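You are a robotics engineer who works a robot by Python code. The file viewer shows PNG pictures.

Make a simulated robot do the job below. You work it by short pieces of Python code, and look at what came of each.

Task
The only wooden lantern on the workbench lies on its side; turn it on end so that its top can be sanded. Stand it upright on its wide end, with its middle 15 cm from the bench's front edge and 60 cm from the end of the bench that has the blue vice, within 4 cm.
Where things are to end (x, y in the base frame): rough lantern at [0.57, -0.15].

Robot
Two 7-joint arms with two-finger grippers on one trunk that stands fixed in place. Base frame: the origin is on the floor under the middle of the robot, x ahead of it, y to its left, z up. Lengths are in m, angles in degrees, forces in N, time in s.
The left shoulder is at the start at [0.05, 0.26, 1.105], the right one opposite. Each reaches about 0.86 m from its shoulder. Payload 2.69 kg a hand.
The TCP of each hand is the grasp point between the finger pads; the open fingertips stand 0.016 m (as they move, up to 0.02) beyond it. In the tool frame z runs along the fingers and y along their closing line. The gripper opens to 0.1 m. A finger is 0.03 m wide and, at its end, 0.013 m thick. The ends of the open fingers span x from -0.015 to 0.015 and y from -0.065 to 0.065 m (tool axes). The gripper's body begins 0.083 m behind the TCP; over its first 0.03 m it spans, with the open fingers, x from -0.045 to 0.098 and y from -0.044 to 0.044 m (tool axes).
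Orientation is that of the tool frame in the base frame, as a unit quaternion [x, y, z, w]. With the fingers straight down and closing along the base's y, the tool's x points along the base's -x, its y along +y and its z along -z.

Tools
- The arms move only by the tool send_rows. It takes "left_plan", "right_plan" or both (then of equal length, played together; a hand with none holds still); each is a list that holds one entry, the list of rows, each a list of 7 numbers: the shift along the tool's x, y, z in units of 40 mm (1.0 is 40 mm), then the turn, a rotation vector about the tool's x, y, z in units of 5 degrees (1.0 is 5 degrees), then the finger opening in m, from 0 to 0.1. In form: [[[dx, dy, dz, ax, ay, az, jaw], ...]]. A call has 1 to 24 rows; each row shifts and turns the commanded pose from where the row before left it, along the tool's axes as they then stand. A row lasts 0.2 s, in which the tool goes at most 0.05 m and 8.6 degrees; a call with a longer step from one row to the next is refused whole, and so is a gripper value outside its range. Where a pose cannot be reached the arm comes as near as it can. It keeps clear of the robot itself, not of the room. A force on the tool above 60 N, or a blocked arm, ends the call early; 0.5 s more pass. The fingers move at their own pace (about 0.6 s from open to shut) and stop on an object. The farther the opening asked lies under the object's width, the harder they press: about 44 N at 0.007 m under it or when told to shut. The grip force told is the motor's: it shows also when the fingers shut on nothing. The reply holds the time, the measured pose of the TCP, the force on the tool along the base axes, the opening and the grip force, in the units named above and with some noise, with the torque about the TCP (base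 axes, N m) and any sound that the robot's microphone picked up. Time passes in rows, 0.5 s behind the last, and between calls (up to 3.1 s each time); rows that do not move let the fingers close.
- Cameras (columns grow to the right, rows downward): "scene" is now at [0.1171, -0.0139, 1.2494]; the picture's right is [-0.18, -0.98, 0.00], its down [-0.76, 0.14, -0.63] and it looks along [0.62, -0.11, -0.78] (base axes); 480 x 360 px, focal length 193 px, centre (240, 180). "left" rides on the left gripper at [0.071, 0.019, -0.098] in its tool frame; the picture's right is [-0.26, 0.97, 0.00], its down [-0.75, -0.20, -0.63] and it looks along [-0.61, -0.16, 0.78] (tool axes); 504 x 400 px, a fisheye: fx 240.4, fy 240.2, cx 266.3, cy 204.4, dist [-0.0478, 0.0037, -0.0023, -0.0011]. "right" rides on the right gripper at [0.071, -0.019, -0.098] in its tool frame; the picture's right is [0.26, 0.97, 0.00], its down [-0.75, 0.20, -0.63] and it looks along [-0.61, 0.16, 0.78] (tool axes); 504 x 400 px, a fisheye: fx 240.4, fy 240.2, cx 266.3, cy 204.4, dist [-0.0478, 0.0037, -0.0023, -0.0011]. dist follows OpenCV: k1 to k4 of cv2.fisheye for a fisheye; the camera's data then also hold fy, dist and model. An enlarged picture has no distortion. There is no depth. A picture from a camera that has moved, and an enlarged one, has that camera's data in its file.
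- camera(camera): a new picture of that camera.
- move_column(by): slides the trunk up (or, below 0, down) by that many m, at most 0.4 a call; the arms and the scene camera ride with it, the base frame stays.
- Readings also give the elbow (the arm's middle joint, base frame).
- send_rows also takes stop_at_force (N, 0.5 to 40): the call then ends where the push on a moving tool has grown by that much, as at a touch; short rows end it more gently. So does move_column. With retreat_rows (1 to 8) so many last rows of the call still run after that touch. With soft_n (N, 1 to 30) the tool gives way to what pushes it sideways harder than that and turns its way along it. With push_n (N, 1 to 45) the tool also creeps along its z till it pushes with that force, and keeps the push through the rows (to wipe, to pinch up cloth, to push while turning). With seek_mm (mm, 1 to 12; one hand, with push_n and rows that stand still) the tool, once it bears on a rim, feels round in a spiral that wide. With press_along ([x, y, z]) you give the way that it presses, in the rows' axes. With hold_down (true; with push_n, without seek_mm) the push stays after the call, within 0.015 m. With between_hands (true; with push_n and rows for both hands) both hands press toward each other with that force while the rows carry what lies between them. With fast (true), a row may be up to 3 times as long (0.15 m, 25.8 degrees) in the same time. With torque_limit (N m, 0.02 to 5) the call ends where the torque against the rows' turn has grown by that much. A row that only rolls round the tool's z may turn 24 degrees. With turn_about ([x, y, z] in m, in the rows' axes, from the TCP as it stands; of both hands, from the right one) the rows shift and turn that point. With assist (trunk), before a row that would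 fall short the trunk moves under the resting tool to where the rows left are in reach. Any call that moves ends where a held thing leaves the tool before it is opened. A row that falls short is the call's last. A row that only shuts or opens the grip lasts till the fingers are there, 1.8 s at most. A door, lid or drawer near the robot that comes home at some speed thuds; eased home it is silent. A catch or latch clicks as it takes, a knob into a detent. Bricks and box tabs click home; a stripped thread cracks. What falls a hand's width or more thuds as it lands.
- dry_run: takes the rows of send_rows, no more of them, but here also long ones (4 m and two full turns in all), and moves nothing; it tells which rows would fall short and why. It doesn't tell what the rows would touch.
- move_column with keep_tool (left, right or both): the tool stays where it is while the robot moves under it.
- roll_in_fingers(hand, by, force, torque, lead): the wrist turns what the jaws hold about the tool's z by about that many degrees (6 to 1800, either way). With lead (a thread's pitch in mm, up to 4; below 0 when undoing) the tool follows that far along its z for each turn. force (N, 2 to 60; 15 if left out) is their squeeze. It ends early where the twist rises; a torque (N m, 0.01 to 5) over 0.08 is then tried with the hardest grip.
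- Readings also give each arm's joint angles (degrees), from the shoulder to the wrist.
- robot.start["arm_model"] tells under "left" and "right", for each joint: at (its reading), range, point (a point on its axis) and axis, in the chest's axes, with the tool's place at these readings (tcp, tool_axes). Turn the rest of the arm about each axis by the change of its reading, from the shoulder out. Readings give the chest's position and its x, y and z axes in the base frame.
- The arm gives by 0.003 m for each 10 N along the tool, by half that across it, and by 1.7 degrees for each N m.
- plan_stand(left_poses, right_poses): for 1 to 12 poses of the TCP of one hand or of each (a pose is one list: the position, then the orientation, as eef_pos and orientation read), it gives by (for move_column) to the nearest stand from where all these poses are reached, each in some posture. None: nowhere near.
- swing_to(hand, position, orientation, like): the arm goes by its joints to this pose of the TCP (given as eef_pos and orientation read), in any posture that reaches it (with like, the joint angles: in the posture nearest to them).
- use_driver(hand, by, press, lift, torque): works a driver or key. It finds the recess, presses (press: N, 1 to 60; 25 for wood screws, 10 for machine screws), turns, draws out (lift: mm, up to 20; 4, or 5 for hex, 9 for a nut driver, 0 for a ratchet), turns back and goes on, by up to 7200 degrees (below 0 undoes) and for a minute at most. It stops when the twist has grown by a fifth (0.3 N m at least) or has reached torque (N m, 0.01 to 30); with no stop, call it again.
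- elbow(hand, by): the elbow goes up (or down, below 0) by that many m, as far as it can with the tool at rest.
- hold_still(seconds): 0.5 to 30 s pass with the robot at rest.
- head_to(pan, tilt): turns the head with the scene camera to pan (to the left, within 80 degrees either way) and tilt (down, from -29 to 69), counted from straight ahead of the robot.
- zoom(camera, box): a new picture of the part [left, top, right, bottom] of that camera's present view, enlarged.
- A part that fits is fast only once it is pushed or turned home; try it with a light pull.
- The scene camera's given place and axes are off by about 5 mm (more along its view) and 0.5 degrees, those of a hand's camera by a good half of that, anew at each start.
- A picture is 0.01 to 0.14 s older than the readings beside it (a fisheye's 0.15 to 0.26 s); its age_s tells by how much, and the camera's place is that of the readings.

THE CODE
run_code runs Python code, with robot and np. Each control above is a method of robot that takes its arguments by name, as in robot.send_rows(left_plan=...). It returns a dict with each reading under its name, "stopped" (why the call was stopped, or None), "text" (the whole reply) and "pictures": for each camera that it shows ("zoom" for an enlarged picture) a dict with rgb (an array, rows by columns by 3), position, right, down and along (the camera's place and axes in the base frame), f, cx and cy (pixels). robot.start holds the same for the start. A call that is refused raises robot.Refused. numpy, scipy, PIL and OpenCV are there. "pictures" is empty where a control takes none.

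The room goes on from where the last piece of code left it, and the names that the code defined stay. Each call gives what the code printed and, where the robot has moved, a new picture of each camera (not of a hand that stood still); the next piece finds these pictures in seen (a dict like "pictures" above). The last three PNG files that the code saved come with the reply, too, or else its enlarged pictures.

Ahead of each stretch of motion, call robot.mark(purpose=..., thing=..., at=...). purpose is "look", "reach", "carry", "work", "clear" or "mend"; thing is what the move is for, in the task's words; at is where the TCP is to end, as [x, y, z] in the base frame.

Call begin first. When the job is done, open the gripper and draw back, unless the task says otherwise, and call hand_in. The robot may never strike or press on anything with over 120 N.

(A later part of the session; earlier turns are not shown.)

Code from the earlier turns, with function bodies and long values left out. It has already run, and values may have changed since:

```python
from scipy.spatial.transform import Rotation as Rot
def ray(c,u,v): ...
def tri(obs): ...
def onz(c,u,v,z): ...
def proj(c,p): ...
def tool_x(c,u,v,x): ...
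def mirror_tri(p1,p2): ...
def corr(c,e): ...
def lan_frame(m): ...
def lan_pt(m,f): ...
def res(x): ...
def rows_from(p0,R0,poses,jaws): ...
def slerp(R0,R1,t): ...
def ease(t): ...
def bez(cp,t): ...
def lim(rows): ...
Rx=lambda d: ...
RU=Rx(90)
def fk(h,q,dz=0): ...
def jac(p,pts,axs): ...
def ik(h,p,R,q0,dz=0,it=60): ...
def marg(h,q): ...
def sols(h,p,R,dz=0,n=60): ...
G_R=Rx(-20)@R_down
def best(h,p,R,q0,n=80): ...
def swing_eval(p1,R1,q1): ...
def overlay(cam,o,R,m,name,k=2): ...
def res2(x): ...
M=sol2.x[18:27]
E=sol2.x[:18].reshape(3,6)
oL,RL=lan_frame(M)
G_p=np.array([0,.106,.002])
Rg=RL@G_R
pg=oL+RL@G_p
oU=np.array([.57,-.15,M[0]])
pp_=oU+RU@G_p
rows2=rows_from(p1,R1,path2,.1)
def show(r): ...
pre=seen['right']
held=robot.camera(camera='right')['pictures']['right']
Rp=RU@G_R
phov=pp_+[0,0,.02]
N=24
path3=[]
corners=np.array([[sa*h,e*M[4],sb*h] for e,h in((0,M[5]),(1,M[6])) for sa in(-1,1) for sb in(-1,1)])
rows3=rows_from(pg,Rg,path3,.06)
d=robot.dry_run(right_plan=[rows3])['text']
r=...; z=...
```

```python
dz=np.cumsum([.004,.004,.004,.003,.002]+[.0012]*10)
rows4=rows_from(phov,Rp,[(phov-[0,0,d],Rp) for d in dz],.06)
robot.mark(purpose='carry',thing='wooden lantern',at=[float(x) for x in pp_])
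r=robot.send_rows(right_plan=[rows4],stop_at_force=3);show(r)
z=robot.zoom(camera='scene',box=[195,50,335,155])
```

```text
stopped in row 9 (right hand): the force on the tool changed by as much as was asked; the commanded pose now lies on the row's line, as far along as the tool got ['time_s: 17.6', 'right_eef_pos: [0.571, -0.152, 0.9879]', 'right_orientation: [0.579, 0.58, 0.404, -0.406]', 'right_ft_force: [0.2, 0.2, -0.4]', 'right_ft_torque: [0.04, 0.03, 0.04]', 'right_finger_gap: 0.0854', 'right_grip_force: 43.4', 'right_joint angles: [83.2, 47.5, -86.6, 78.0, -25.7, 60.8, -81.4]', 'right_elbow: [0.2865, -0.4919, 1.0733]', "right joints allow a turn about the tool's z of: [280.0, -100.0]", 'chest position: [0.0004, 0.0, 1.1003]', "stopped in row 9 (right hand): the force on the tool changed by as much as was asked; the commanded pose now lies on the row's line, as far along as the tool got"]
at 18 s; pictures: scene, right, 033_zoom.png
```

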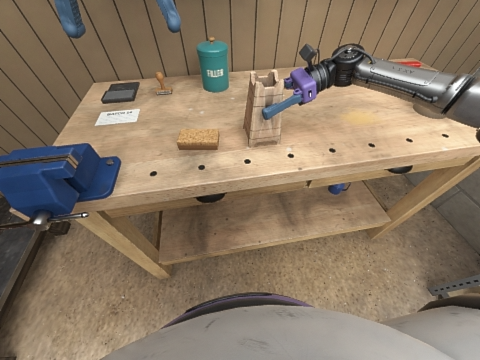

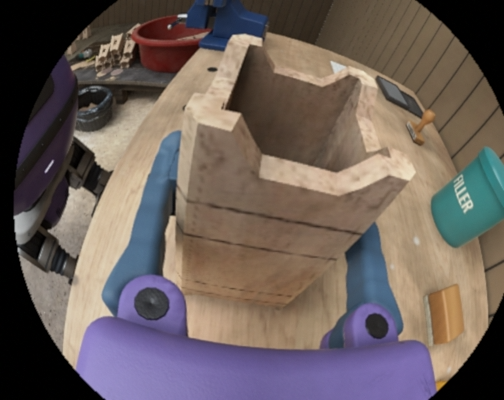

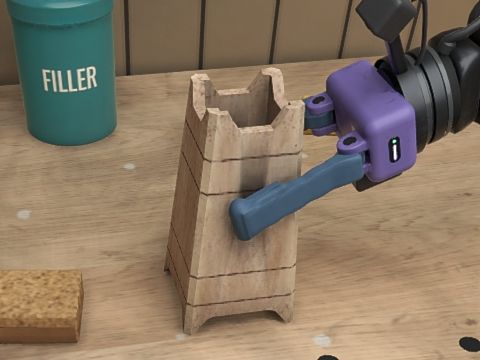

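```python
pc=np.array(r['right_eef_pos'])
N=11;pend=pc-Rp[:,2]*.14
rows5=rows_from(pc,Rp,[(pc+(pend-pc)*ease(i/N),Rp) for i in range(1,N+1)],.1)
d=robot.dry_run(right_plan=[rows5])['text'];print(d)
robot.mark(purpose='clear',thing='wooden lantern',at=[float(x) for x in pend])
r=robot.send_rows(right_plan=[[[0,0,0,0,0,0,.1]]]);show(r)
if 'every row' in d and r['right_finger_gap']>.098 and np.linalg.norm(r['right_ft_force'])<2.5:
    r=robot.send_rows(right_plan=[rows5]);show(r)
zf=robot.zoom(camera='scene',box=[195,50,335,155])['pictures']['zoom']
overlay(corr(zf,E[0]),oU,RU,M,'a.png')
zl3=robot.zoom(camera='left',box=[80,150,220,280])['pictures']['zoom']
overlay(corr(zl3,E[2]),oU,RU,M,'b.png')
overlay(robot.camera(camera='right')['pictures']['right'],oU,RU,M,'c.png')
```

```text
every row is in reach
None ['time_s: 18.2', 'right_eef_pos: [0.5701, -0.1517, 0.9866]', 'right_orientation: [0.578, 0.581, 0.404, -0.406]', 'right_ft_force: [0.2, -0.3, 0.0]', 'right_mean force: [0.36, 0.27, -0.26]', 'right_ft_torque: [0.0, 0.04, 0.02]', 'right_finger_gap: 0.1001', 'right_grip_force: 0.1', 'right_joint angles: [83.2, 47.6, -86.6, 78.3, -25.7, 60.6, -81.3]', 'right_elbow: [0.2865, -0.4919, 1.0733]', "right joints allow a turn about the tool's z of: [280.0, -100.0]", 'chest position: [0.0004, 0.0, 1.1003]']
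None ['time_s: 20.8', 'right_eef_pos: [0.5703, -0.284, 1.0341]', 'right_orientation: [0.579, 0.58, 0.405, -0.406]', 'right_ft_force: [-0.7, 0.3, 0.0]', 'right_ft_torque: [0.03, 0.0, 0.0]', 'right_finger_gap: 0.1001', 'right_grip_force: 0.2', 'right_joint angles: [87.3, 55.4, -84.5, 66.9, -23.4, 80.3, -83.8]', 'right_elbow: [0.252, -0.5214, 1.0966]', "right joints allow a turn about the tool's z of: [280.0, -100.0]", 'chest position: [0.0003, 0.0, 1.1007]']
at 21 s; pictures: scene, right, a.png, b.png, c.png
```

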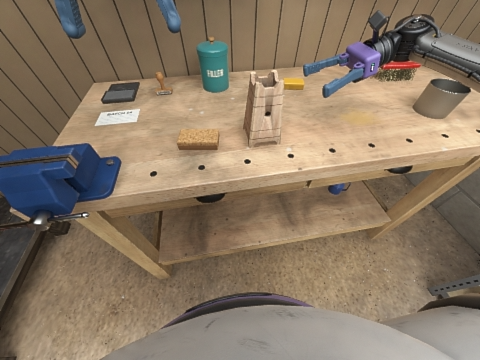

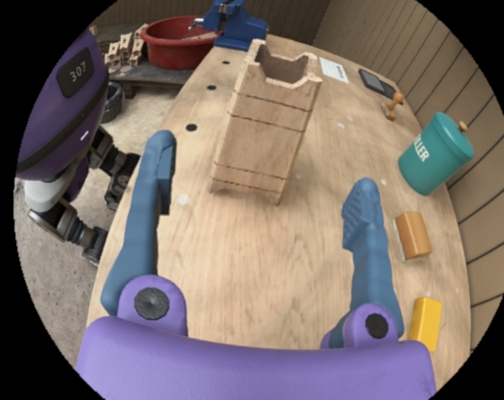

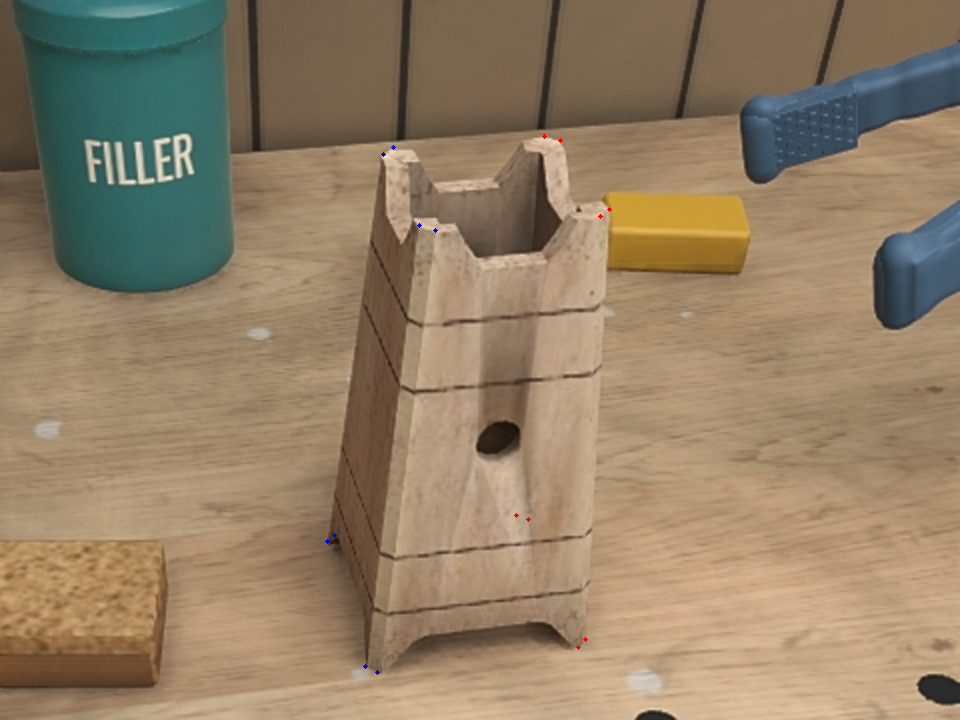

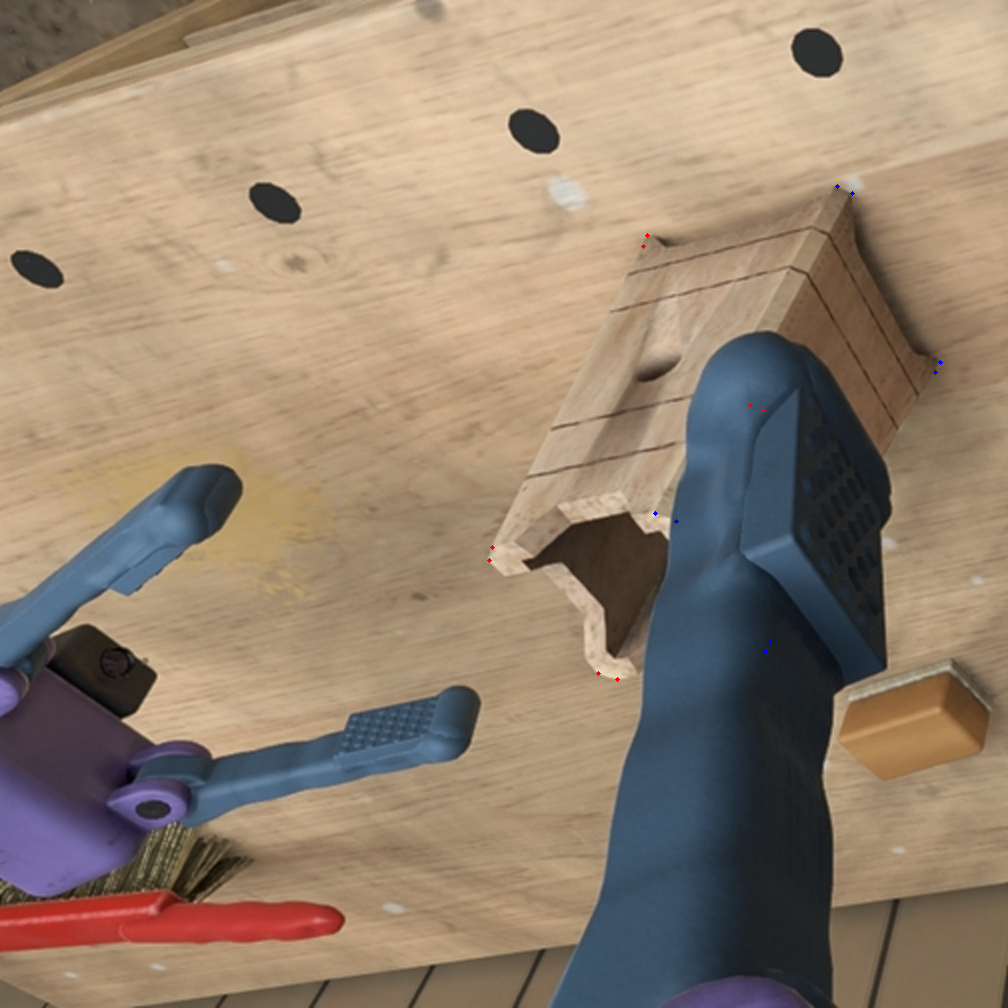

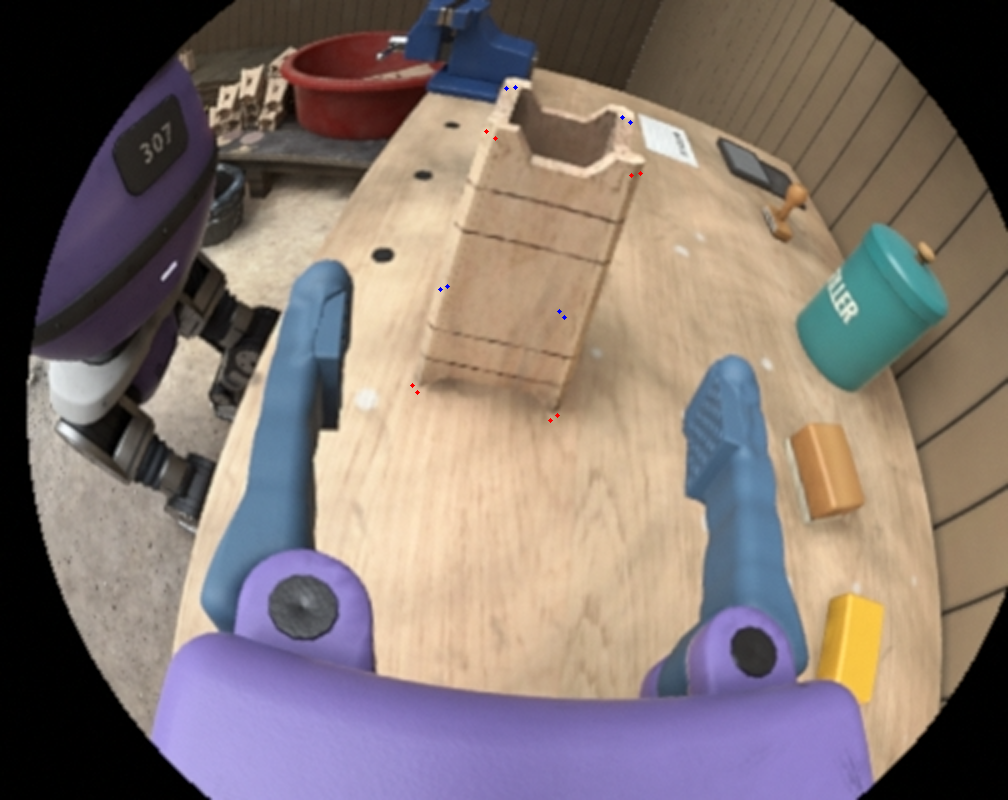

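Request:
hand_in()

```text
Handed in.
```

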